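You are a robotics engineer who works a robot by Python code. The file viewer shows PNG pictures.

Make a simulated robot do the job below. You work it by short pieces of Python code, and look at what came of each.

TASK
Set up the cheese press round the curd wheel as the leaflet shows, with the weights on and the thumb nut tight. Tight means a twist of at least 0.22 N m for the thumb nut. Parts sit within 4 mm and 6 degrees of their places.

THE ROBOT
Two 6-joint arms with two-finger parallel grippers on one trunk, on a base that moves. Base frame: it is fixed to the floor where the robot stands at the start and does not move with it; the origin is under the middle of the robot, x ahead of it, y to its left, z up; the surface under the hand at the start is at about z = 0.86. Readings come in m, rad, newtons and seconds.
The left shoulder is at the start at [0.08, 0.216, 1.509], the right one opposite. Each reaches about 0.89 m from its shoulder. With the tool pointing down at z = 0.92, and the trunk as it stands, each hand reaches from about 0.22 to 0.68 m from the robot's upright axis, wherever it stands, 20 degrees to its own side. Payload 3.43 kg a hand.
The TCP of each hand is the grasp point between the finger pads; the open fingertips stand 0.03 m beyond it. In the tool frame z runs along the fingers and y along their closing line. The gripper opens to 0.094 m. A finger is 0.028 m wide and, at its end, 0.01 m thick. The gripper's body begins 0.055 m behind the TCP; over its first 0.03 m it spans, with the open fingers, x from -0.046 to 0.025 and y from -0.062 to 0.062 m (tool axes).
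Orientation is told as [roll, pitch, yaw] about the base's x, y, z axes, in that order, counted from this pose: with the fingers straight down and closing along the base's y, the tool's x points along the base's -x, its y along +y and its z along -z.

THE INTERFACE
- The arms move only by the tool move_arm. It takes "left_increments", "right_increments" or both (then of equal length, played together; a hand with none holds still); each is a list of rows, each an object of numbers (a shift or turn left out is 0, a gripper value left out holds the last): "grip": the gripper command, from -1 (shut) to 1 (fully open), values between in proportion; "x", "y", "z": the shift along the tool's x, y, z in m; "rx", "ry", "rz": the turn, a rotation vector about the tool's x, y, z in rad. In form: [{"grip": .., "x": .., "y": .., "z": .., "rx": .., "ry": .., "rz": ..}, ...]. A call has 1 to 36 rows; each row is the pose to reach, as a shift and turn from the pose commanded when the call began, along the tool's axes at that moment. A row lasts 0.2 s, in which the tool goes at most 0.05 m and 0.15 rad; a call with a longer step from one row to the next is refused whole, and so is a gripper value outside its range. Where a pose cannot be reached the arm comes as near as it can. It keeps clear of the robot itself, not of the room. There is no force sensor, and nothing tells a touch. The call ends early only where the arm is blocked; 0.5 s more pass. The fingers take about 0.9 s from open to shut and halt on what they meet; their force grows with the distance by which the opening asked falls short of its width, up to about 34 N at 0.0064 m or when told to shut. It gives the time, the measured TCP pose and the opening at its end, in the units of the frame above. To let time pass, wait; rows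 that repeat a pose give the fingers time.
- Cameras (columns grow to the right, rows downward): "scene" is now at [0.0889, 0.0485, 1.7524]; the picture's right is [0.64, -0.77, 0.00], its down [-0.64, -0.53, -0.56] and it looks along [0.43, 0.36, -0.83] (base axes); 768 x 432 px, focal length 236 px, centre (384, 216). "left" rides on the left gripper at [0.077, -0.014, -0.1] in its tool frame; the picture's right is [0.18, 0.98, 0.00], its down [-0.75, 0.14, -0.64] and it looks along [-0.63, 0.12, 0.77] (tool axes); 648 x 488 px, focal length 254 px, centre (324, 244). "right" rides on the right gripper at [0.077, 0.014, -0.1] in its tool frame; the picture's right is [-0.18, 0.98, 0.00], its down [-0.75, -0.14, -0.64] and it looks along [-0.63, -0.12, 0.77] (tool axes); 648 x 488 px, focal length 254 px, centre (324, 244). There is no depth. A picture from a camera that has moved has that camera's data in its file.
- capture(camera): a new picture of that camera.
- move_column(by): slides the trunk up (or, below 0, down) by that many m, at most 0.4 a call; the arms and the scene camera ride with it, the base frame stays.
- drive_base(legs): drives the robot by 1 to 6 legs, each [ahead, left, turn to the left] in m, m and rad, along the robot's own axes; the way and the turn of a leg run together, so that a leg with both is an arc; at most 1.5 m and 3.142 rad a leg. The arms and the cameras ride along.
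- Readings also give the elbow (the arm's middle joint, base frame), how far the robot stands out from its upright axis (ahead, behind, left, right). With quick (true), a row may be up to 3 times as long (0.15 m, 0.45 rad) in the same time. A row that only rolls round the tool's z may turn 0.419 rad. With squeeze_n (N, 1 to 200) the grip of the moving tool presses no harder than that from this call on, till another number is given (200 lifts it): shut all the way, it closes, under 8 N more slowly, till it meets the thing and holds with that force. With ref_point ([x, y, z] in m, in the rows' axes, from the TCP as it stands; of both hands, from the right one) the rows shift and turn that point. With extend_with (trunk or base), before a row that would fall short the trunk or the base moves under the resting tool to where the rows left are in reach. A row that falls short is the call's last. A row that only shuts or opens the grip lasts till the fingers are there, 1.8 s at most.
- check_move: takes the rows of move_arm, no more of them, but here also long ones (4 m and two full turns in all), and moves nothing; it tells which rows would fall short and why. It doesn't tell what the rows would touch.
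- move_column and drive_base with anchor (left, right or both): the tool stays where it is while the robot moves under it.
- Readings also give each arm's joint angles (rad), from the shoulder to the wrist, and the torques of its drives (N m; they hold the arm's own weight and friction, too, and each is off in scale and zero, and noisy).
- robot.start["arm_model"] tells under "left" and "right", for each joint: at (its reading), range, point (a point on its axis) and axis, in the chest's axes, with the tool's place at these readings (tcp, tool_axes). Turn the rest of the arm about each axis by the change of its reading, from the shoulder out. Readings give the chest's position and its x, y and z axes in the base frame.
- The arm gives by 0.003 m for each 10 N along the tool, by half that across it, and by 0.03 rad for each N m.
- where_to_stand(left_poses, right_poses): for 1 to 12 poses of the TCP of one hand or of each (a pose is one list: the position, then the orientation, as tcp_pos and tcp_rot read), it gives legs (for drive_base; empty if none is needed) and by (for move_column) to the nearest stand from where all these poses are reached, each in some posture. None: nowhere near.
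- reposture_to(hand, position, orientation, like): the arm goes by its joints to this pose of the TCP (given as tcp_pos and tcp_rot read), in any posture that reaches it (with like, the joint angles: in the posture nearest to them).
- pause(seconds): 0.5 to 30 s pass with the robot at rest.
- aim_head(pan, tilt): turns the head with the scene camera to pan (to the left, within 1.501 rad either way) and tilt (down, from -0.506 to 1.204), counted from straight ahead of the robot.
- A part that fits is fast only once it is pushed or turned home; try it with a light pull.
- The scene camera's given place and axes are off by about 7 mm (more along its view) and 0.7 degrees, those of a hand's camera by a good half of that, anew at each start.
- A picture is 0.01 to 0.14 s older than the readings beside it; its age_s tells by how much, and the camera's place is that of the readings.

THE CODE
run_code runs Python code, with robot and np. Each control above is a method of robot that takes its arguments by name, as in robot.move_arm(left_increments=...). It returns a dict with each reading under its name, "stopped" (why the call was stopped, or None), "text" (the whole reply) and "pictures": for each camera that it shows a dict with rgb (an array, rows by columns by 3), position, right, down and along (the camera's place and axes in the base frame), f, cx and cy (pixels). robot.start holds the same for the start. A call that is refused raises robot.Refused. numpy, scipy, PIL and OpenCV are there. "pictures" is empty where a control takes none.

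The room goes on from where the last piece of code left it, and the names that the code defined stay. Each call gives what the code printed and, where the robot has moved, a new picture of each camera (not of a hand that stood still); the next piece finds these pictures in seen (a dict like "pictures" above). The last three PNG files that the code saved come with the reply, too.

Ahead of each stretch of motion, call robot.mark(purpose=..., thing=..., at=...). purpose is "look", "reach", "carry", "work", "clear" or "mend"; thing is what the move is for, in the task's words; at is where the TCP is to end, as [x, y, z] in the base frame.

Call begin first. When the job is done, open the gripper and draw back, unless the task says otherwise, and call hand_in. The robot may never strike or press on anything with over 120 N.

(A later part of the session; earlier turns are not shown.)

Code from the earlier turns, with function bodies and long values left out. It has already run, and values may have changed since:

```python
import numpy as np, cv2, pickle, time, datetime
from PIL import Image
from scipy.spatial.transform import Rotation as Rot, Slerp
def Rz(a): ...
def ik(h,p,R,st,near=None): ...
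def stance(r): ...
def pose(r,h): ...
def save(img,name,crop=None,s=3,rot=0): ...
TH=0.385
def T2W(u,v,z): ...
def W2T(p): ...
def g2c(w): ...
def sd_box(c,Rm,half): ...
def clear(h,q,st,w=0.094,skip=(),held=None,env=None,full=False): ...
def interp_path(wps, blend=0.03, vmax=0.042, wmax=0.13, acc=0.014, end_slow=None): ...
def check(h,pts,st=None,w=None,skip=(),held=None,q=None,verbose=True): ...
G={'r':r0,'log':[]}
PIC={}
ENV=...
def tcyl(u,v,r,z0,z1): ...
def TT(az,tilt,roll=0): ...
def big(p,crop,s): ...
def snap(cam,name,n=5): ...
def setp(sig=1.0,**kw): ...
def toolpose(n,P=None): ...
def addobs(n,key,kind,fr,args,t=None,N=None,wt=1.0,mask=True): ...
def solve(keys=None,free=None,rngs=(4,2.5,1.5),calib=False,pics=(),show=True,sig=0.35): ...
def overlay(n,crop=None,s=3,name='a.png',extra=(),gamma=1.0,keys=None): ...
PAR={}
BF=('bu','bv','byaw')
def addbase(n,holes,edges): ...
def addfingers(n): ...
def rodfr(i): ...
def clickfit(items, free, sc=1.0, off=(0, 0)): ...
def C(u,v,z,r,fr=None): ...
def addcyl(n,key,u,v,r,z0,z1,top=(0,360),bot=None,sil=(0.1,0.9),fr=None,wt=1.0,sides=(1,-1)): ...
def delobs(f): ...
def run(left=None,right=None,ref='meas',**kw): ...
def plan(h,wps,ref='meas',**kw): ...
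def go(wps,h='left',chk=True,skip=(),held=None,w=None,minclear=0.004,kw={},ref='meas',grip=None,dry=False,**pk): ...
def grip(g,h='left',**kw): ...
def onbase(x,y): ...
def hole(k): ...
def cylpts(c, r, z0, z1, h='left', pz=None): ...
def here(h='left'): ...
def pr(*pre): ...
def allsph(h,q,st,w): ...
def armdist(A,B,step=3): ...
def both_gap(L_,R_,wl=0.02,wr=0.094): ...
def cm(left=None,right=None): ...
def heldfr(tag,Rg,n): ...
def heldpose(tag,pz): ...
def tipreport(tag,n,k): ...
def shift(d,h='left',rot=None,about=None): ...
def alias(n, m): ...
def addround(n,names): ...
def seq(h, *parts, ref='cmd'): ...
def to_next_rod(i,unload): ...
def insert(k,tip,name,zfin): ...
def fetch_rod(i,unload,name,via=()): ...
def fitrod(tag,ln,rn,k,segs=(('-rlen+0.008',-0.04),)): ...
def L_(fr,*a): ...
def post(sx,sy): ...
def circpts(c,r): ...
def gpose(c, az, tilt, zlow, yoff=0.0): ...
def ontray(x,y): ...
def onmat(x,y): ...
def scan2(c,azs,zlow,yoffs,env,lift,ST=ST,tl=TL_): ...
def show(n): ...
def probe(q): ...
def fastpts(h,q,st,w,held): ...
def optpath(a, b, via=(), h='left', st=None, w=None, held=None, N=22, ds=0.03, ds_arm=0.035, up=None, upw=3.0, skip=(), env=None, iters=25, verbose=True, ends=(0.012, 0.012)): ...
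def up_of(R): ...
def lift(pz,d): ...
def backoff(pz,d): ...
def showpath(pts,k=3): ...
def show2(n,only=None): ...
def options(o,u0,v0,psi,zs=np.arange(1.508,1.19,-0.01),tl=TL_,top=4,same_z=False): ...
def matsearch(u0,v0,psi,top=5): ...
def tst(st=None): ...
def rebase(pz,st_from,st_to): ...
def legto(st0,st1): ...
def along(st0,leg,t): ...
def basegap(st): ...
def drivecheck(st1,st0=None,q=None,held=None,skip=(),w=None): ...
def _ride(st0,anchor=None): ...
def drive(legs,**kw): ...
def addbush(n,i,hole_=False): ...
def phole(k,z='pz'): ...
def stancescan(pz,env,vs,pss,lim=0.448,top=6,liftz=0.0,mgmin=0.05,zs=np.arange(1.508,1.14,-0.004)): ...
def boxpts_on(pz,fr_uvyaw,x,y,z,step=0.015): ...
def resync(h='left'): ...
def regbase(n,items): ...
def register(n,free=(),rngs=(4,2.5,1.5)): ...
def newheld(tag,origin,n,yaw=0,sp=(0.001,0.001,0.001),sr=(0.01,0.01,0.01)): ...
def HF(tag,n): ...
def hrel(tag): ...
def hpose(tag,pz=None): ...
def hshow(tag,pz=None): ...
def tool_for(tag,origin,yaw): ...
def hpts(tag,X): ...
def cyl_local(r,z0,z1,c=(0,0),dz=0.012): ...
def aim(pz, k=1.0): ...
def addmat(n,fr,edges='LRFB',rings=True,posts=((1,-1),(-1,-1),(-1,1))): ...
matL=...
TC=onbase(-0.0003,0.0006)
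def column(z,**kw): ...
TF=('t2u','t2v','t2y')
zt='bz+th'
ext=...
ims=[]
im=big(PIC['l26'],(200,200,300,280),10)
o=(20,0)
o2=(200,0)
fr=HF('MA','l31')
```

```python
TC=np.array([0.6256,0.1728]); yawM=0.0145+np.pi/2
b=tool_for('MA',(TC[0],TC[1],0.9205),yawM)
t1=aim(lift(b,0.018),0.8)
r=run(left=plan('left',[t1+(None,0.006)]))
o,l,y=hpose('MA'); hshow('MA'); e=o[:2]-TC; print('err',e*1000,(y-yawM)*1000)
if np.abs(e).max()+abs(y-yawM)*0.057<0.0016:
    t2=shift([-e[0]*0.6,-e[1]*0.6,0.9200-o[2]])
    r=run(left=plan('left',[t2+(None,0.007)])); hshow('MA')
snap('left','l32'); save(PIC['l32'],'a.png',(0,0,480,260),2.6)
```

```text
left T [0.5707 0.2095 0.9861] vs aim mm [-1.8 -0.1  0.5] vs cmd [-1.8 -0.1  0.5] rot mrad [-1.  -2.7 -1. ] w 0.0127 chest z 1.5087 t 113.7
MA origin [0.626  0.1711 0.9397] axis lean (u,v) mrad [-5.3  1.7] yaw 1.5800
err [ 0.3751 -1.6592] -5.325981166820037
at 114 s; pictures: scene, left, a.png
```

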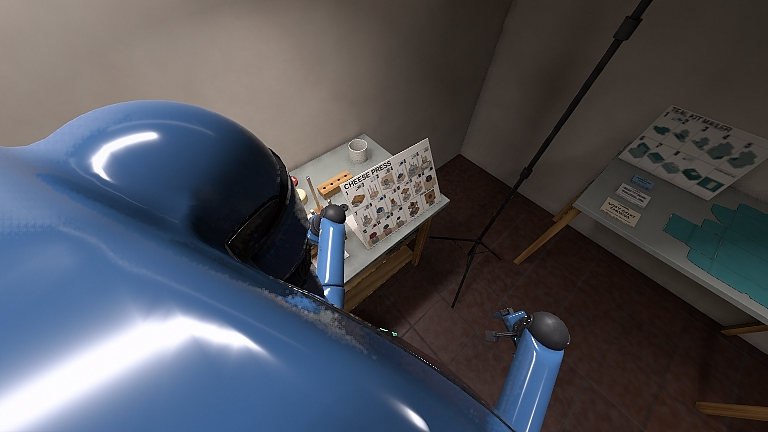

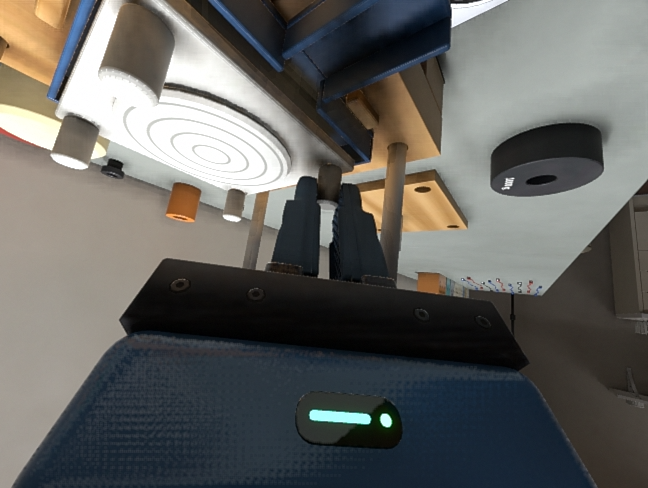

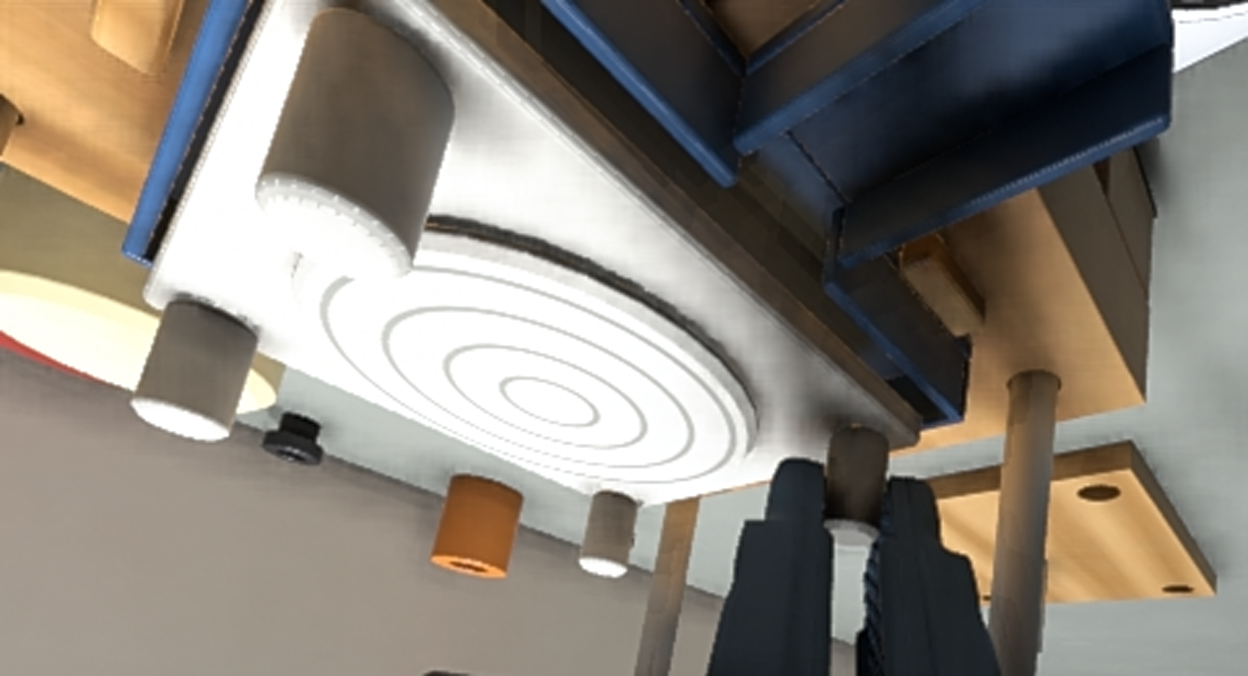

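```python
setp(th=(0.0185,0.001),tw=(0.003,0.0005),t2u=(0.6256,0.001),t2v=(0.1728,0.001),t2y=(0.014,0.01))
def addtray(n):
    addobs(n,'tRo','line',TF,('0','-tb',zt+'-0.0004','ta','-tb',zt+'-0.0004'),(0.0,0.95))
    addobs(n,'tRi','line',TF,('0','-tb+tw',zt+'-0.0002','ta','-tb+tw',zt+'-0.0002'),(0.0,0.9))
    addobs(n,'tFi1','line',TF,('-ta+tw','-0.04',zt+'-0.0002','-ta+tw','-tsw',zt+'-0.0002'))
    addobs(n,'tFi2','line',TF,('-ta+tw','tsw',zt+'-0.0002','-ta+tw','tb-tw',zt+'-0.0002'),(0.05,0.6))
    addobs(n,'tv','line',TF,('-ta','tb','bz','-ta','tb',zt))
    addobs(n,'tL','line',TF,('-ta','tb',zt,'-ta+0.012','tb',zt))
    addobs(n,'tB','line',TF,('ta','-tb',zt,'ta','-tb+0.004',zt))
    addobs(n,'bF','line',BF,('-bx','0.03','bz','-bx','by','bz'))
    addobs(n,'bL','line',BF,('-bx','by','bz','-0.075','by','bz'))
    for s in (1,-1):
        addobs(n,'rFL%d'%s,'sil',BF,('-hx','hy','rr','bz','bz+0.08',s)); addobs(n,'rBL%d'%s,'sil',BF,('hx','hy','rr','bz+0.035','bz+0.09',s))
for n in ('l31','l32'): addtray(n)
solve(lambda k:k[0] in('l31','l32') and k[1][0] in 'tbr',free=['t2u','t2v','t2y','th','tw'],pics=['l31','l32'])
hshow('MA','l32'); print([round(PAR['l32_%d'%i]*1000,1) for i in range(6)])
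overlay('l32',(20,0,460,260),3,'a.png',gamma=0.7)
```

```text
edges 453 median |res| px 0.16 bad: [(('l32', 'tRo'), 8, 1.9), (('l32', 'tRi'), 8, 1.8)]
t2u=0.6257(0.1)  t2v=0.1731(0.1)  t2y=0.0022(1.0)  th=0.0192(0.1)  tw=0.0031(0.0)
MA origin [0.627  0.1715 0.9398] axis lean (u,v) mrad [-7.9  0.1] yaw 1.5818
[0.8, 0.5, -0.0, 0.9, -2.0, 0.9]
at 114 s; pictures: a.png
```

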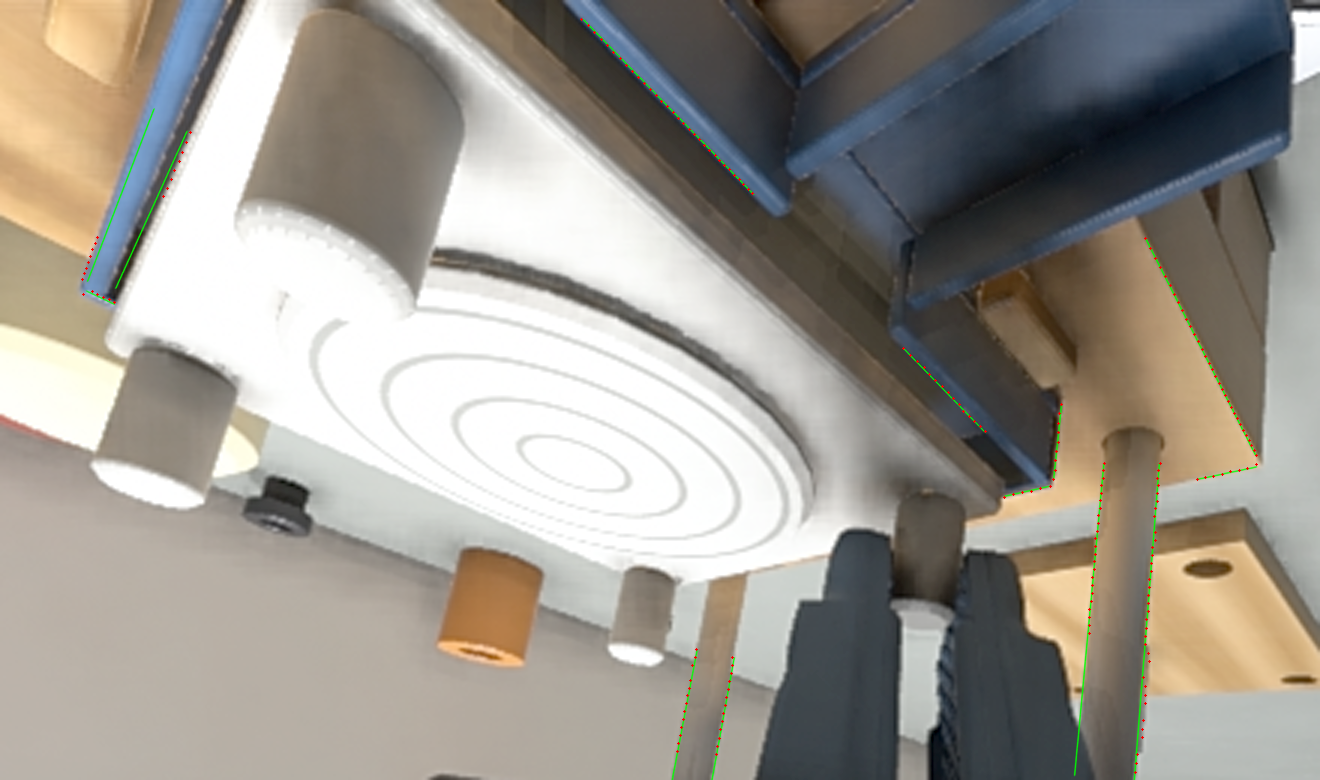

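```python
t2a=shift([-0.0008,0.0009,-0.003]); t2=shift([-0.0008,0.0009,0.9200-0.9398])
r=run(left=plan('left',[t2a+(None,0.004),t2+(None,0.007)],blend=0.002)); hshow('MA')
snap('left','l33'); 
fr=HF('MA','l33'); addmat('l33',fr,edges='',posts=((1,-1),(-1,-1),(-1,1)))
for k in ('mr1','mr2','mr3'): addobs('l33',k,'circ',fr,(0,0,'mdh',k))
solve(lambda k:k[0]=='l33',free=['MA'+k for k in 'xyzabc'])
n='l33'
addobs(n,'bF','line',BF,('-bx','0.03','bz','-bx','by','bz')); addobs(n,'bL','line',BF,('-bx','by','bz','-0.075','by','bz'))
for s in (1,-1): addobs(n,'rBL%d'%s,'sil',BF,('hx','hy','rr','bz+0.035','bz+0.08',s))
solve(lambda k:k[0]==n and k[1][0] in 'br',free=[],pics=[n])
hshow('MA','l33'); print(G['r']['left_joint torques'])
overlay('l33',(20,0,480,260),2.8,'a.png',gamma=0.7)
```

```text
left T [0.5711 0.2111 0.9708] vs aim mm [-0.6  0.5  5. ] vs cmd [-0.6  0.5  5. ] rot mrad [ -5.9 -21.    4.7] w 0.0136 chest z 1.5076 t 114.8
MA origin [0.6274 0.1728 0.9256] axis lean (u,v) mrad [-23.7   6.6] yaw 1.5856
edges 118 median |res| px 0.29 bad: [(('l33', 'mpt1-1'), 6, 0.8), (('l33', 'mr3'), 7, 0.9)]
MAa=-0.0017(1.6)  MAb=0.0058(1.7)  MAc=-0.0162(0.4)  MAx=0.0226(0.1)  MAy=-0.0664(0.1)  MAz=0.0424(0.1)
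edges 54 median |res| px 0.11 bad: []

MA origin [0.6267 0.1715 0.9252] axis lean (u,v) mrad [-31.4  15.2] yaw 1.5707
[-1.39, 3.04, 0.01, 4.04, 0.61, -0.13, -0.28]
at 115 s; pictures: scene, left, a.png
```

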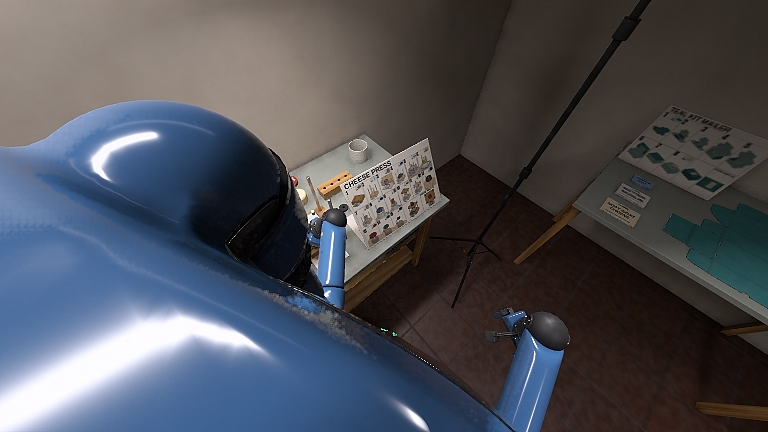

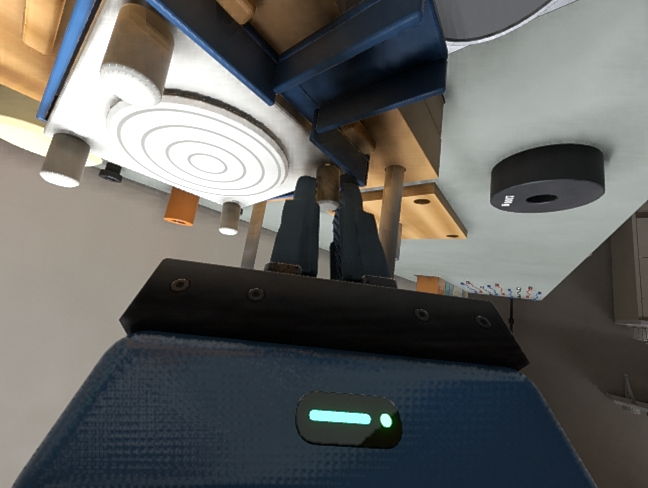

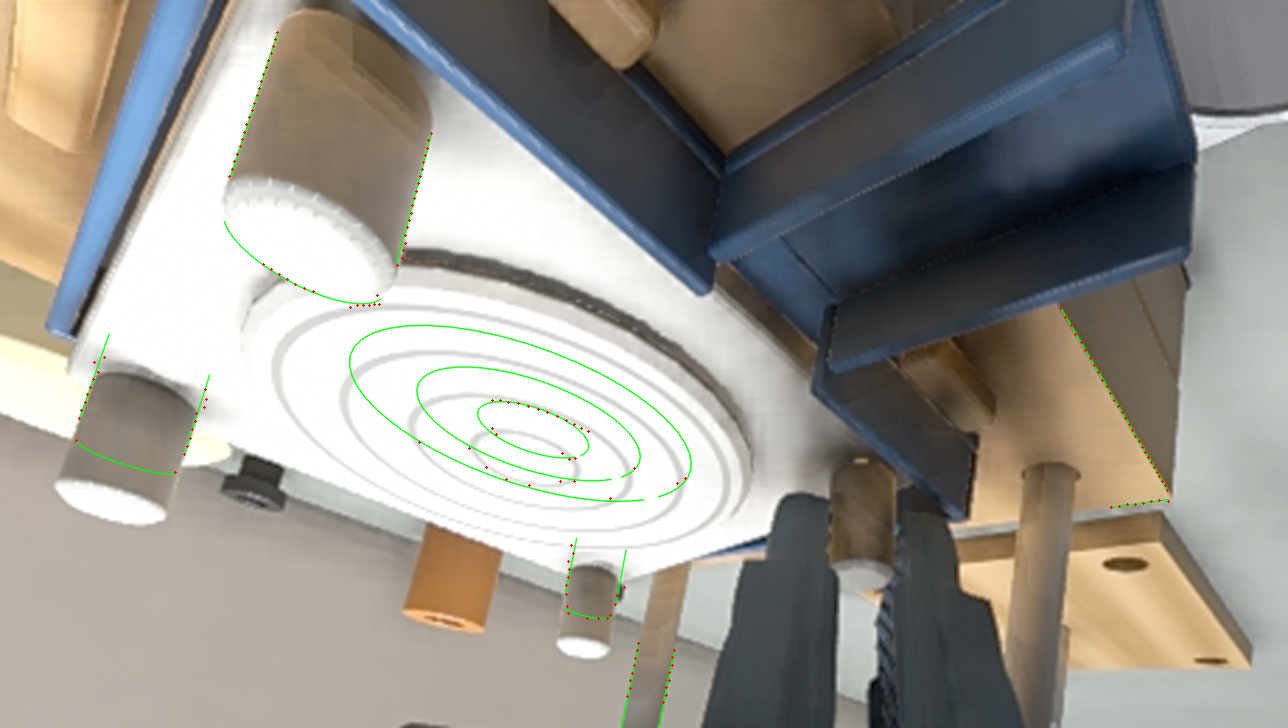

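```python
o=(20,0); s=2.8
setp(MAa=(0.0,0.2),MAb=(0.0,0.2),MAc=(0.0,0.1),MAx=(PAR['MAx'],0.01),MAy=(PAR['MAy'],0.01),MAz=(PAR['MAz'],0.01))
fr=HF('MA','l33')
clickfit([('l33',C(0,0,'mdh',0.0096,fr),[(471,445),(577,473),(510,433),(540,488)],s,o),
('l33',C(0,0,'mdh',0.0196,fr),[(409,425),(630,490),(470,396),(560,512)],s,o),
('l33',C(0,0,'mdh',0.0297,fr),[(343,402),(682,490),(420,354),(590,530)],s,o),
('l33',C(0,0,'mdh',0.0393,fr),[(277,375),(728,478),(380,310),(620,547)],s,o),
('l33',C('-mp','-mp','mph','mpr',fr),[(57,490),(165,514),(125,524),(90,482)],s,o),
('l33',C('mp','-mp','mph','mpr',fr),[(558,645),(610,648),(585,658),(585,636)],s,o),
('l33',C('-mp','mp','mph','mpr',fr),[(224,205),(395,280),(350,303),(270,177)],s,o),
('l33',C('mp','mp','mph','mpr',fr),[(834,577),(865,590),(865,560)],s,o)],['MA'+k for k in 'xyzabc'])
solve(lambda k:k[0]=='l33' and k[1][0]=='m',free=['MA'+k for k in 'xyzabc'])
hshow('MA','l33')
def corners(tag,pz=None,half=0.057,zs=(0,)):
    p,R=toolpose(pz) if isinstance(pz,str) else (pz or pose(G['r'],'left'))
    for sx,sy in ((1,1),(-1,1),(-1,-1),(1,-1)):
        for z in zs:
            X=W2T(p+R@hpts(tag,[[sx*half,sy*half,z]])[0]); print('  corner',sx,sy,X,'in tray frame',Rz(-PAR['t2y'])[:2,:2]@(X[:2]-[PAR['t2u'],PAR['t2v']]))
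corners('MA','l33')
overlay('l33',(20,0,480,260),2.8,'a.png',gamma=0.7,extra=ext[:5])
im=big(PIC['l33'],(20,70,120,150),10); Image.fromarray((255*(im/255.)**1.5).astype(np.uint8)).save('b.png')
```

```text
{'MAx': 0.017, 'MAy': -0.0682, 'MAz': 0.0403, 'MAa': -0.1201, 'MAb': -0.0097, 'MAc': -0.0126} max res 2.8
edges 231 median |res| px 0.22 bad: []
MAa=-0.1125(1.0)  MAb=-0.0091(1.1)  MAc=-0.0160(0.3)  MAx=0.0175(0.1)  MAy=-0.0676(0.1)  MAz=0.0389(0.1)
MA origin [0.6286 0.1719 0.9312] axis lean (u,v) mrad [-141.7   -0.6] yaw 1.5719
  corner 1 1 [0.5721 0.2288 0.9231] in tray frame [-0.0535  0.0558]
  corner -1 1 [0.5722 0.1148 0.9231] in tray frame [-0.0537 -0.0582]
  corner -1 -1 [0.685  0.1149 0.9392] in tray frame [ 0.0592 -0.0584]
  corner 1 -1 [0.6849 0.2289 0.9393] in tray frame [0.0593 0.0556]
at 115 s; pictures: a.png, b.png
```

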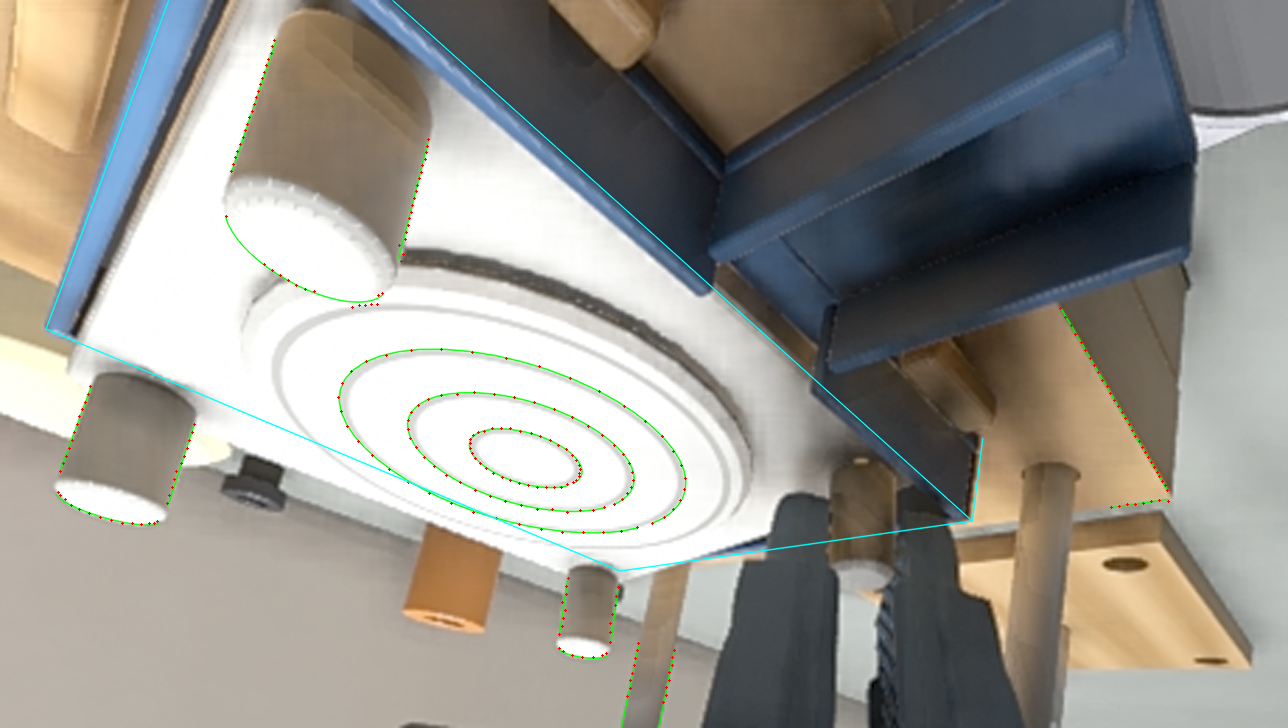

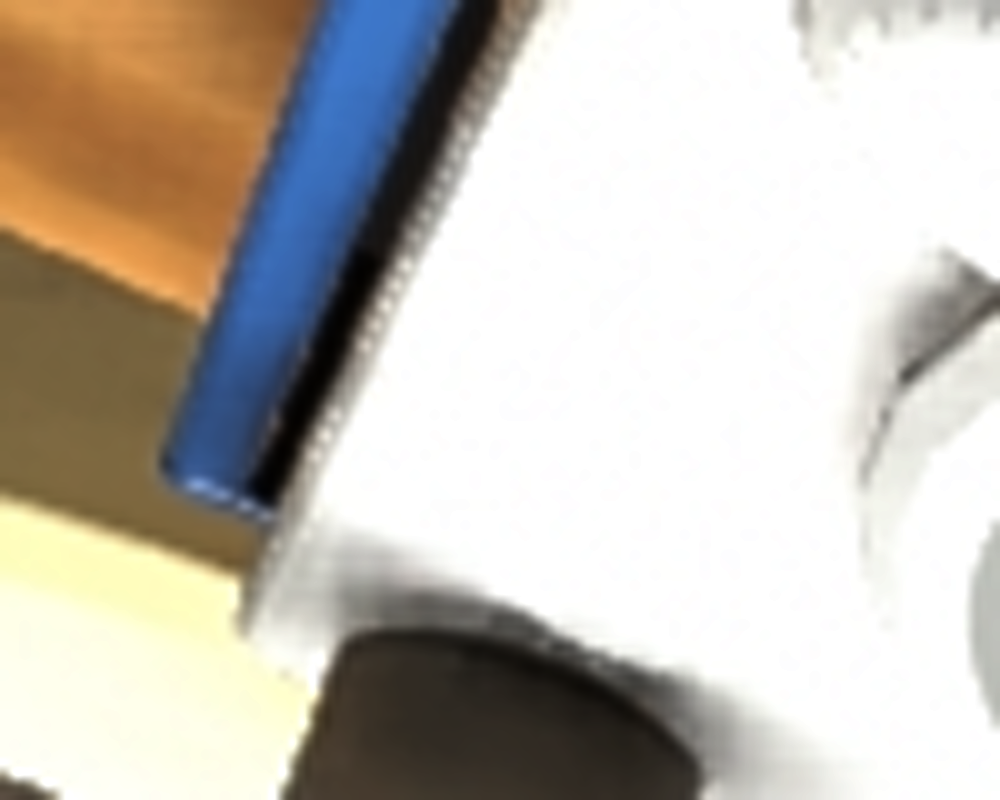

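```python
print([round(PAR['l33_%d'%i]*1000,1) for i in range(6)])
held=hpts('MA',matL)
bL=tool_for('MA',(0.6247,0.1729,0.9215),0.008+np.pi/2)
p,R=pose(G['r'],'left'); print('now',W2T(p),'cmd',W2T(G['cmd']['left'][0]),'goal',W2T(bL[0]),'turn',W2T(Rot.from_matrix(bL[1]@R.T).as_rotvec()))
q,m=ik('left',*bL,stance(G['r'])); print(q,m)
for w in (0.0128,0.026): print(clear('left',q,stance(G['r']),w,(),None,full=True)[:5])
# finger corners against the rim
for s in (1,-1):
    F=np.array([(x,s*y,0.03) for x in(-0.014,0.014) for y in (0.0064,0.0167)]); X=W2T(bL[0]+F@bL[1].T); print(s,np.round(X-[PAR['t2u'],PAR['t2v'],0],4).tolist())
```

```text
[-0.2, -0.5, -0.4, 0.0, 0.0, -0.3]
now [0.5711 0.2111 0.9708] cmd [0.5717 0.2105 0.9658] goal [0.5727 0.2114 0.9685] turn [-0.0013  0.1413  0.0062]
[ 0.7951 -0.0955  1.7568 -0.6192 -1.612   1.3373] 0.12452579561492451
[(-0.0008, 'fing', 'tray'), (0.0091, 'body', 'rodFL'), (0.0097, 'fing', 'cleats'), (0.014, 'wrist', 'rodFR'), (0.0157, 'fing', 'base')]
[(-0.0014, 'fing', 'tray'), (0.0091, 'body', 'rodFL'), (0.0091, 'fing', 'cleats'), (0.0115, 'fing', 'rodFL'), (0.014, 'wrist', 'rodFR')]
1 [[-0.0387, 0.0643, 0.9526], [-0.0461, 0.0714, 0.9534], [-0.0554, 0.0487, 0.9365], [-0.0628, 0.0558, 0.9373]]
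-1 [[-0.0294, 0.0555, 0.9516], [-0.022, 0.0484, 0.9508], [-0.0462, 0.0399, 0.9355], [-0.0388, 0.0327, 0.9347]]
at 115 s; pictures: none, as the robot has not moved
```

```python
robot.mark(purpose='mend',thing='drain mat',at=[float(x) for x in bL[0]])
off=T2W(0.0012,-0.0002,-0.0003)
p,R=pose(G['r'],'left')
w0=(p+off+T2W(-0.001,0.0002,0.0012),R)
w1=(p+off+T2W(-0.0048,0.001,0.0015),R)
w2=(bL[0]+off+T2W(-0.0003,0,0.0005),bL[1])
pts=plan('left',[w0+(None,0.006),w1+(None,0.004),w2+(None,0.014)],blend=0.002)
print(len(pts)); 
for x in pts: print(hpose('MA',x[:2]))
r=run(left=pts); hshow('MA')
snap('left','l34'); 
def fitmat(n):
    fr=HF('MA',n); addmat(n,fr,edges='',posts=((1,-1),(-1,-1),(-1,1)))
    for k in ('mr1','mr2','mr3'): addobs(n,k,'circ',fr,(0,0,'mdh',k))
    solve(lambda k:k[0]==n and k[1][0]=='m',free=['MA'+k for k in 'xyzabc']); hshow('MA',n); corners('MA',n)
fitmat('l34'); print(G['r']['left_joint torques'])
overlay('l34',(0,0,480,260),2.7,'a.png',gamma=0.7,extra=ext[:5])
```

```text
6
(array([0.629 , 0.1722, 0.9306]), array([-0.1357, -0.0021]), 1.5714596099195894)
(array([0.6258, 0.173 , 0.9325]), array([-0.1391, -0.0008]), 1.5727173234150316)
(array([0.6255, 0.173 , 0.9303]), array([-0.1111, -0.0007]), 1.5739371196747698)
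(array([0.6256, 0.1729, 0.9272]), array([-0.0723, -0.0005]), 1.575631851260145)
(array([0.6256, 0.1728, 0.9242]), array([-0.0334, -0.0003]), 1.5773330379688433)
(array([0.6256, 0.1727, 0.9217]), array([-0., -0.]), 1.5787963267948968)
left T [0.5737 0.2129 0.9707] vs aim mm [0.  1.8 2. ] vs cmd [0.  1.8 2. ] rot mrad [ -5.8 -16.3   2.6] w 0.0134 chest z 1.5085 t 116.4
MA origin [0.6265 0.1743 0.9248] axis lean (u,v) mrad [-16.3   5.8] yaw 1.5813
edges 230 median |res| px 0.24 bad: []
MAa=-0.0943(0.9)  MAb=-0.0155(1.0)  MAc=-0.0256(0.4)  MAx=0.0184(0.1)  MAy=-0.0673(0.1)  MAz=0.0390(0.1)
MA origin [0.6258 0.1741 0.9242] axis lean (u,v) mrad [0.7 0.1] yaw 1.5720
  corner 1 1 [0.5687 0.231  0.9243] in tray frame [-0.0569  0.058 ]
  corner -1 1 [0.5689 0.117  0.9243] in tray frame [-0.057 -0.056]
  corner -1 -1 [0.6829 0.1172 0.9242] in tray frame [ 0.057  -0.0561]
  corner 1 -1 [0.6827 0.2312 0.9242] in tray frame [0.0571 0.0579]
[-1.47, 5.04, 0.54, 4.96, -0.03, -0.25, -0.28]
at 116 s; pictures: scene, left, a.png
```

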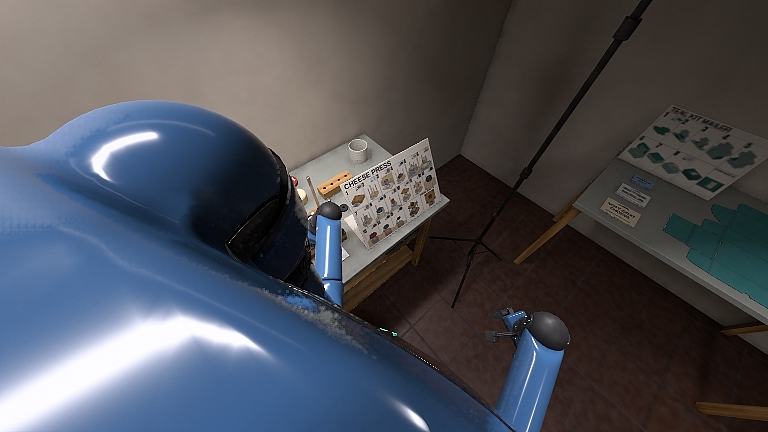

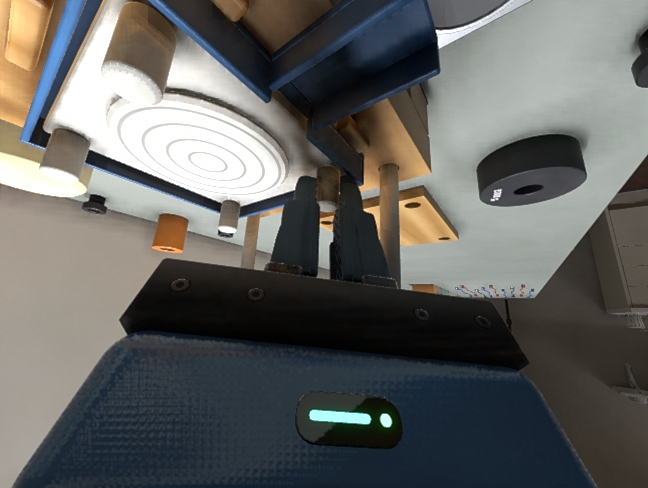

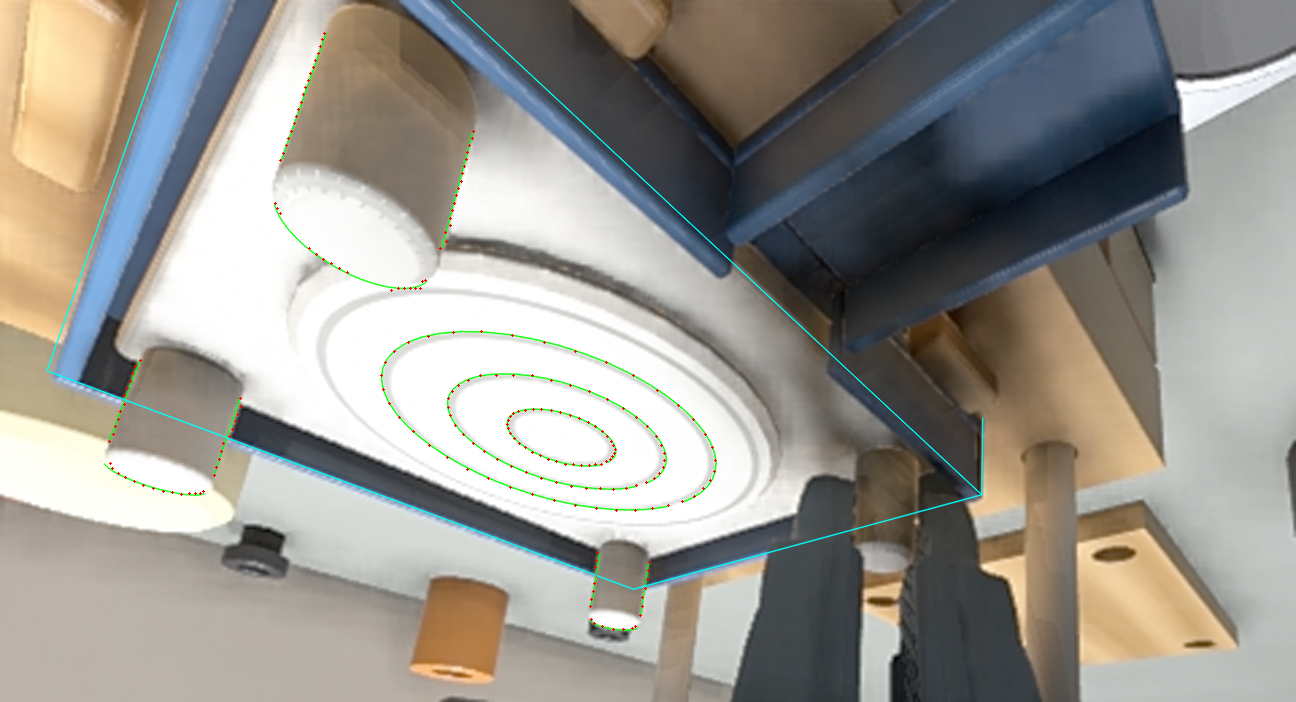

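```python
MC=np.array([0.6258,0.1738])
ENV['mat']=sd_box(T2W(MC[0],MC[1],0.926),Rz(TH),[0.057,0.057,0.0105])
for i,(sx,sy) in enumerate(((1,1),(1,-1),(-1,1),(-1,-1))): ENV['post%d'%i]=tcyl(MC[0]+sx*0.047,MC[1]+sy*0.047,0.007,0.92,0.955)
def evalpose(pz,st,w,skip=(),held=None):
    q,m=ik('left',*pz,st)
    if q is None or m<0: return m,None
    return m,clear('left',q,st,w,skip,held)
st=stance(G['r']); cu=(PAR['cuu'],PAR['cuv'])
for tilt in (0,12,20,30,40):
  for az in (-40,-25,-10,5):
    pz=gpose(cu,az,tilt,0.872); out=[]
    for z in (1.508,1.48,1.46,1.44,1.42,1.40):
        s=st.copy(); s[3]=z; m,c=evalpose(pz,s,0.094,('curd',('fing','table')))
        if c and m>0.03: out.append((z,round(m,2),c))
    print(tilt,az,out[:1], max(out,key=lambda o:o[2][0]) if out else '')
for tilt in (0,12,20,30,40):
  for az in (-15,0,15):
    pz=gpose(MC,az,tilt,0.948); print('place',tilt,az,[evalpose(lift(pz,d),st,0.094,('mat','tray')) for d in (0,0.04)])
```

```text
0 -40 [] 
0 -25 [] 
0 -10 [] 
0 5 [] 
12 -40 [(1.44, np.float64(0.04), (0.0319, 'fore', 'rodBL'))] (1.44, np.float64(0.04), (0.0319, 'fore', 'rodBL'))
12 -25 [(1.44, np.float64(0.07), (0.0278, 'elbow', 'rodFL'))] (1.44, np.float64(0.07), (0.0278, 'elbow', 'rodFL'))
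12 -10 [(1.44, np.float64(0.08), (0.023, 'cam', 'rodBR'))] (1.44, np.float64(0.08), (0.023, 'cam', 'rodBR'))
12 5 [(1.44, np.float64(0.05), (0.0101, 'cam', 'rodBR'))] (1.44, np.float64(0.05), (0.0101, 'cam', 'rodBR'))
20 -40 [(1.46, np.float64(0.13), (0.0057, 'elbow', 'rodFL'))] (1.46, np.float64(0.13), (0.0057, 'elbow', 'rodFL'))
20 -25 [(1.48, np.float64(0.07), (0.0245, 'elbow', 'rodFL'))] (1.48, np.float64(0.07), (0.0245, 'elbow', 'rodFL'))
20 -10 [(1.48, np.float64(0.08), (0.0165, 'cam', 'rodBR'))] (1.48, np.float64(0.08), (0.0165, 'cam', 'rodBR'))
20 5 [(1.48, np.float64(0.03), (-0.0035, 'cam', 'rodBR'))] (1.48, np.float64(0.03), (-0.0035, 'cam', 'rodBR'))
30 -40 [(1.48, np.float64(0.18), (-0.017, 'elbow', 'rodFL'))] (1.48, np.float64(0.18), (-0.017, 'elbow', 'rodFL'))
30 -25 [(1.508, np.float64(0.09), (0.0066, 'cam', 'tray'))] (1.508, np.float64(0.09), (0.0066, 'cam', 'tray'))
30 -10 [(1.508, np.float64(0.1), (-0.0005, 'cam', 'post1'))] (1.508, np.float64(0.1), (-0.0005, 'cam', 'post1'))
30 5 [(1.508, np.float64(0.04), (-0.0168, 'cam', 'rodBR'))] (1.508, np.float64(0.04), (-0.0168, 'cam', 'rodBR'))
40 -40 [(1.508, np.float64(0.09), (-0.0184, 'fore', 'rodFL'))] (1.508, np.float64(0.09), (-0.0184, 'fore', 'rodFL'))
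40 -25 [(1.508, np.float64(0.19), (-0.0176, 'cam', 'cleats'))] (1.508, np.float64(0.19), (-0.0176, 'cam', 'cleats'))
40 -10 [(1.508, np.float64(0.2), (-0.0203, 'cam', 'tray'))] (1.508, np.float64(0.2), (-0.0203, 'cam', 'tray'))
40 5 [(1.508, np.float64(0.12), (-0.0277, 'wrist', 'rodBR'))] (1.508, np.float64(0.12), (-0.0277, 'wrist', 'rodBR'))
place 0 -15 [(np.float64(0.23528721847123624), (0.0122, 'fing', 'post0')), (np.float64(0.11349698270042596), (0.0311, 'body', 'rodBL'))]
place 0 0 [(np.float64(0.23528721847123624), (0.023, 'fing', 'cleats')), (np.float64(0.11349698270042596), (0.0242, 'body', 'rodBL'))]
place 0 15 [(np.float64(0.23528721847123624), (0.0122, 'fing', 'post1')), (np.float64(0.11349698270042596), (0.021, 'cam', 'rodFR'))]
place 12 -15 [(np.float64(0.24273977094072896), (0.0096, 'fing', 'post0')), (np.float64(0.26102245178219896), (0.0326, 'body', 'rodBL'))]
place 12 0 [(np.float64(0.24912710321378562), (0.023, 'fing', 'cleats')), (np.float64(0.267297331531851), (0.0258, 'body', 'rodFL'))]
place 12 15 [(np.float64(0.2645052144258635), (0.0096, 'fing', 'post1')), (np.float64(0.2658301862283958), (0.0251, 'cam', 'rodFR'))]
place 20 -15 [(np.float64(0.1596180864739637), (0.0088, 'fing', 'post0')), (np.float64(0.1764832864576802), (0.0246, 'body', 'rodFL'))]
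place 20 0 [(np.float64(0.17106971640290947), (0.0175, 'body', 'rodFL')), (np.float64(0.18783490962508853), (0.0175, 'body', 'rodFL'))]
place 20 15 [(np.float64(0.19833687314341164), (0.0088, 'fing', 'post1')), (np.float64(0.21480885424749263), (0.024, 'body', 'rodFR'))]
place 30 -15 [(np.float64(0.059943204382728515), (0.0101, 'body', 'rodFL')), (np.float64(0.07165629109233787), (0.0101, 'body', 'rodFL'))]
place 30 0 [(np.float64(0.07875176995248759), (0.0145, 'body', 'rodFL')), (np.float64(0.09053534428702295), (0.0145, 'body', 'rodFL'))]
place 30 15 [(np.float64(0.12273499882990359), (0.01, 'body', 'rodFR')), (np.float64(0.13452074223699406), (0.01, 'body', 'rodFR'))]
place 40 -15 [(np.float64(-0.02951966873244047), None), (np.float64(-0.026464946425483554), None)]
place 40 0 [(np.float64(-0.0024239705260495625), None), (np.float64(0.0010761772343942655), (0.0144, 'body', 'rodFL'))]
place 40 15 [(np.float64(0.059590378697431806), (-0.0001, 'body', 'rodFR')), (np.float64(0.0637523400077569), (-0.0001, 'body', 'rodFR'))]
at 116 s; pictures: none, as the robot has not moved
```

```python
gC=gpose(cu,-20,12,0.880); ZC=1.445; DZ=1.508-ZC
s=st.copy(); s[3]=ZC; print(evalpose(gC,s,0.094,('curd',)))
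pre=lift(gC,DZ)
p,R=pose(G['r'],'left'); a0=G['cmd']['left']; a1=(a0[0]+T2W(0.001,-0.001,0.035),a0[1])
via=[(T2W(0.63,0.175,1.05),TT(10,18)),(T2W(0.74,0.165,1.05),TT(0,15))]
wp=optpath(a1,pre,via=via,w=0.06,ds=0.024,iters=40)
pts=seq('left',('g',g2c(0.026)),('m',[a1+(None,0.02)]+wp,dict(blend=0.02)))
pts=[(p,R,(g if g is not None else None)) for p,R,g in pts]
for i,(p,R,g) in enumerate(pts):
    u=W2T(p)[0]
    pts[i]=(p,R,g2c(0.026) if u<0.60 else 1.0)
check('left',pts[3:]); showpath(pts,1); print([round(x[2],2) for x in pts]); cm(pts)
```

```text
(np.float64(0.09175907537524952), (0.02, 'fing', 'table'))
optpath it 9 cost 4.42 len 0.42
left rows 16 joint margin (0.089, 15, array([ 1.1199,  0.8016,  0.5422,  0.0175, -1.135 , -0.082 ])) max dq (0.25, 13) 
  clear [(0.0125, 'body', 'rodFL', 0), (0.0134, 'fing', 'rodBL', 9), (0.0182, 'wrist', 'rodFR', 0), (0.0188, 'fing', 'rodBR', 9), (0.0206, 'body', 'rodFR', 2)]
    [0.574 0.211 0.969] lean  36 toward   53, cam side -137
    [0.574 0.211 0.984] lean  36 toward   53, cam side -137
    [0.575 0.209 1.003] lean  35 toward   52, cam side -136
    [0.577 0.201 1.015] lean  33 toward   47, cam side -132
    [0.579 0.19  1.03 ] lean  31 toward   39, cam side -127
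    [0.583 0.177 1.058] lean  30 toward   28, cam side -123
    [0.592 0.169 1.088] lean  29 toward   22, cam side -129
    [0.603 0.169 1.099] lean  28 toward   21, cam side -137
    [0.615 0.17  1.106] lean  28 toward   19, cam side -145
    [0.629 0.172 1.11 ] lean  27 toward   17, cam side -152
    [0.649 0.174 1.112] lean  25 toward   13, cam side -160
    [0.676 0.176 1.111] lean  22 toward    9, cam side -167
    [0.712 0.178 1.105] lean  19 toward    7, cam side -173
    [0.746 0.174 1.087] lean  16 toward    5, cam side -180
    [0.775 0.163 1.061] lean  14 toward   -1, cam side  174
    [0.799 0.151 1.032] lean  13 toward   -7, cam side  169
    [0.82  0.138 1.004] lean  12 toward  -14, cam side  164
    [0.834 0.129 0.985] lean  12 toward  -18, cam side  161
    [0.841 0.124 0.975] lean  12 toward  -20, cam side  160
    [0.841 0.124 0.975] lean  12 toward  -20, cam side  160
[-0.45, -0.45, -0.45, -0.45, -0.45, -0.45, -0.45, 1.0, 1.0, 1.0, 1.0, 1.0, 1.0, 1.0, 1.0, 1.0, 1.0, 1.0, 1.0]
every row is in reach
at 116 s; pictures: scene
```

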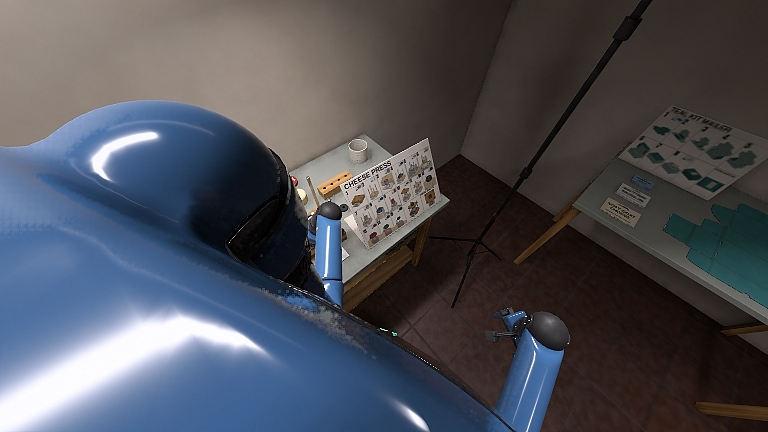

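```python
n='l34'
addobs(n,'bF','line',BF,('-bx','0.03','bz','-bx','by','bz')); addobs(n,'bL','line',BF,('-bx','by','bz','-0.075','by','bz'))
for s in (1,-1):
    addobs(n,'rBL%d'%s,'sil',BF,('hx','hy','rr','bz+0.03','bz+0.08',s))
addobs(n,'rFL1','sil',BF,('-hx','hy','rr','bz','bz+0.03',1)); addobs(n,'rFL-1','sil',BF,('-hx','hy','rr','bz','bz+0.03',-1))
addobs(n,'bl','circ',None,('blu','blv','blz','blr')); addobs(n,'sp','circ',None,('spu','spv','spz','spr'))
addobs(n,'tRo','line',TF,('0.02','-tb',zt+'-0.0004','ta','-tb',zt+'-0.0004'),(0.0,0.95))
addobs(n,'tB','line',TF,('ta','-0.03',zt,'ta','0.04',zt)); addobs(n,'tL','line',TF,('0.01','tb',zt,'0.045','tb',zt)); addobs(n,'tv','line',TF,('-ta','tb','bz','-ta','tb',zt))
addobs(n,'tFi1','line',TF,('-ta+tw','-0.04',zt+'-0.0002','-ta+tw','-tsw',zt+'-0.0002'))
solve(lambda k:k[0]==n and k[1][0] in 'brst',free=['t2u','t2v','t2y'],pics=[n])
hshow('MA',n); print([round(PAR['l34_%d'%i]*1000,1) for i in range(6)])
overlay('l34',(0,0,600,260),2.2,'a.png',gamma=0.7)
```

```text
edges 222 median |res| px 0.17 bad: []
t2u=0.6260(0.1)  t2v=0.1724(0.2)  t2y=0.0141(2.1)
MA origin [0.6257 0.1732 0.9241] axis lean (u,v) mrad [-2.   0.5] yaw 1.5716
[0.1, -0.8, -0.3, 0.6, -2.7, -0.4]
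at 116 s; pictures: a.png
```

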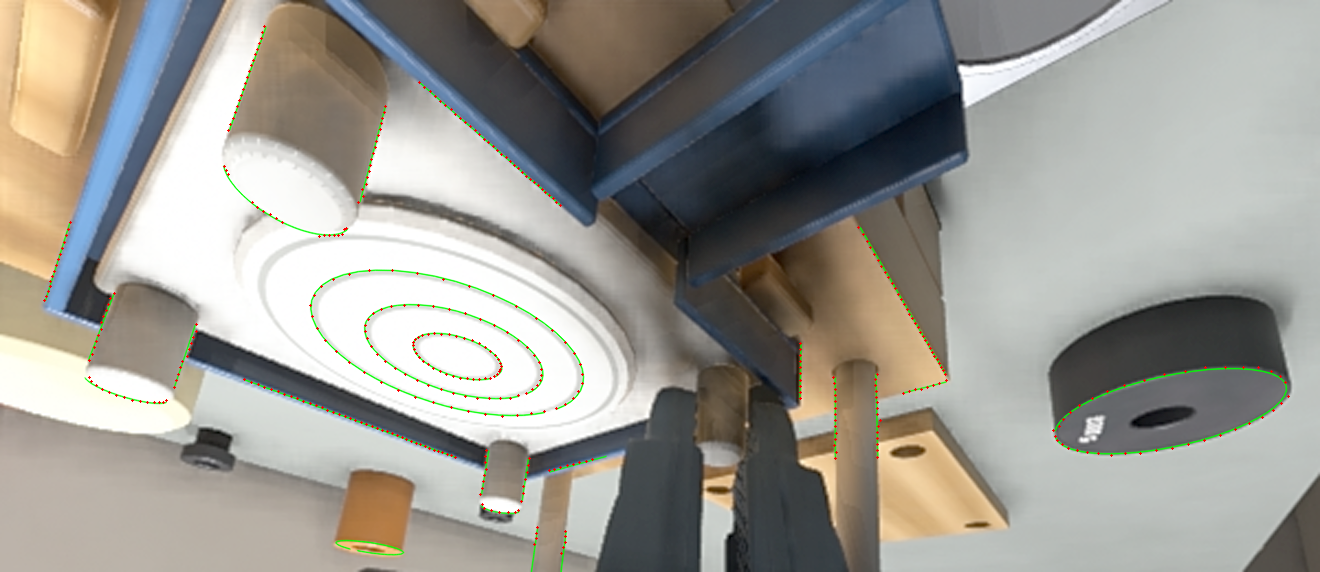

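```python
a0=shift([0,0.0005,0.0018])
pts=[(a0[0],a0[1],None),(a0[0],a0[1],g2c(0.026))]+interp_path([(a0[0],a0[1],None),a1+(None,0.02)]+wp,blend=0.02)
for i,(p,R,g) in enumerate(pts):
    if i>1: pts[i]=(p,R,g2c(0.026) if W2T(p)[0]<0.70 else 1.0)
check('left',pts[4:])
robot.mark(purpose='reach',thing='curd wheel',at=[float(x) for x in gC[0]])
r=run(left=pts)
snap('left','l35')
overlay('l35',(0,0,648,300),2,'a.png',extra=[C('cuu','cuv','cuz','cur'),C('cuu','cuv','tz','cur'),C('b3u','b3v','bsz','bsR'),C('redu','redv','redz','redr'),C('spu','spv','spz','spr'),C('nu','nv','nz','nr'),C('gru','grv','grz','grr')])
```

```text
left rows 15 joint margin (0.089, 14, array([ 1.1199,  0.8016,  0.5422,  0.0175, -1.135 , -0.082 ])) max dq (0.26, 12) 
  clear [(0.0136, 'body', 'rodFL', 0), (0.0194, 'wrist', 'rodFR', 0), (0.0215, 'body', 'rodFR', 1), (0.0231, 'fing', 'rodBL', 9), (0.0238, 'body', 'rodBR', 9)]
left T [0.8406 0.126  0.976 ] vs aim mm [-0.7  2.   0.7] vs cmd [-0.7  2.   0.7] rot mrad [ 1.1  0.1 -0.7] w 0.0941 chest z 1.5085 t 121.1
at 121 s; pictures: scene, left, a.png
```

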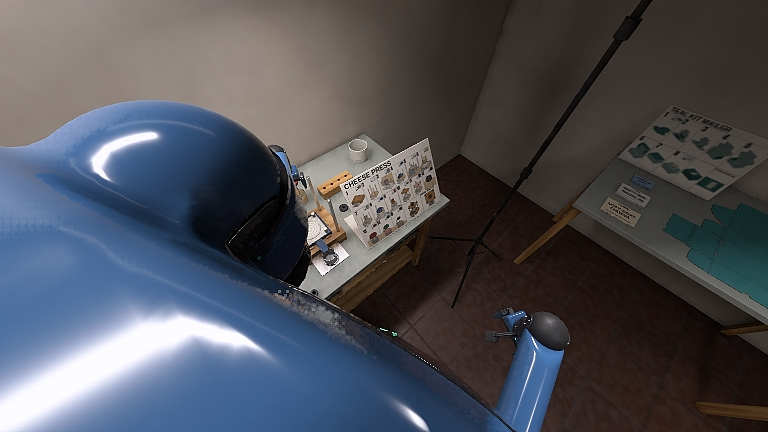

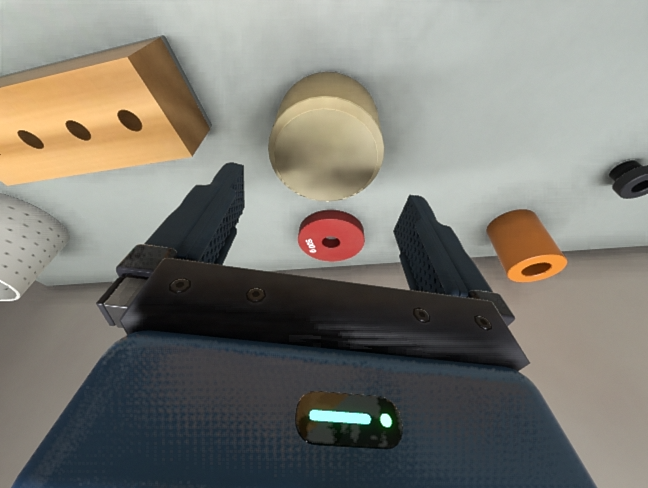

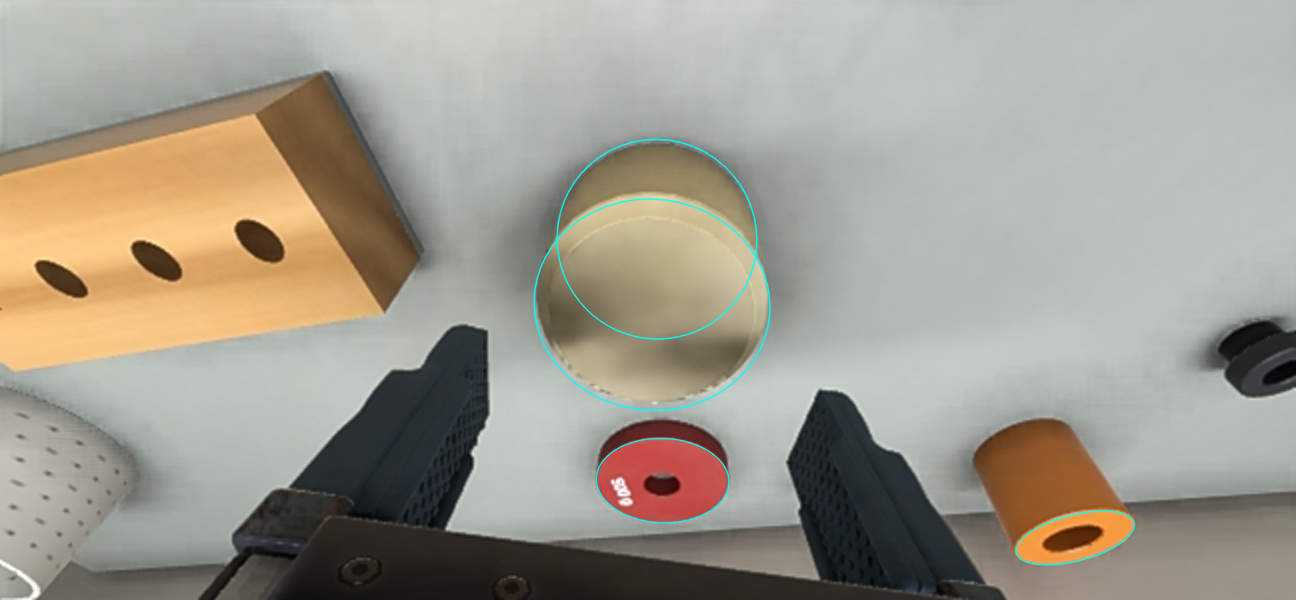

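```python
s=stance(G['r']).copy(); s[3]=ZC; drivecheck(s,skip=('curd',))
r=column(ZC)
r=grip(-1.0,squeeze_n=12)
snap('left','l36')
overlay('l36',(0,0,648,300),2,'a.png',extra=[C('cuu','cuv','cuz-0.0035','cur'),C('cuu','cuv','cuz','cur-0.0035'),C('cuu','cuv','tz','cur')])
```

```text
leg [0. 0. 0.] left (0.0207, 'fing', 'table', np.float64(1.0)) right (0.4155, 'fing', 'table') base 0.152
stance [  0.0088   0.3368 -79.8039   1.446 ] left T [0.8411 0.1262 0.9122] vs cmd [-0.2  2.1 -0.1] t 122.4
width 0.0785 T [0.841  0.1261 0.9123]
at 124 s; pictures: scene, right, left, a.png
```

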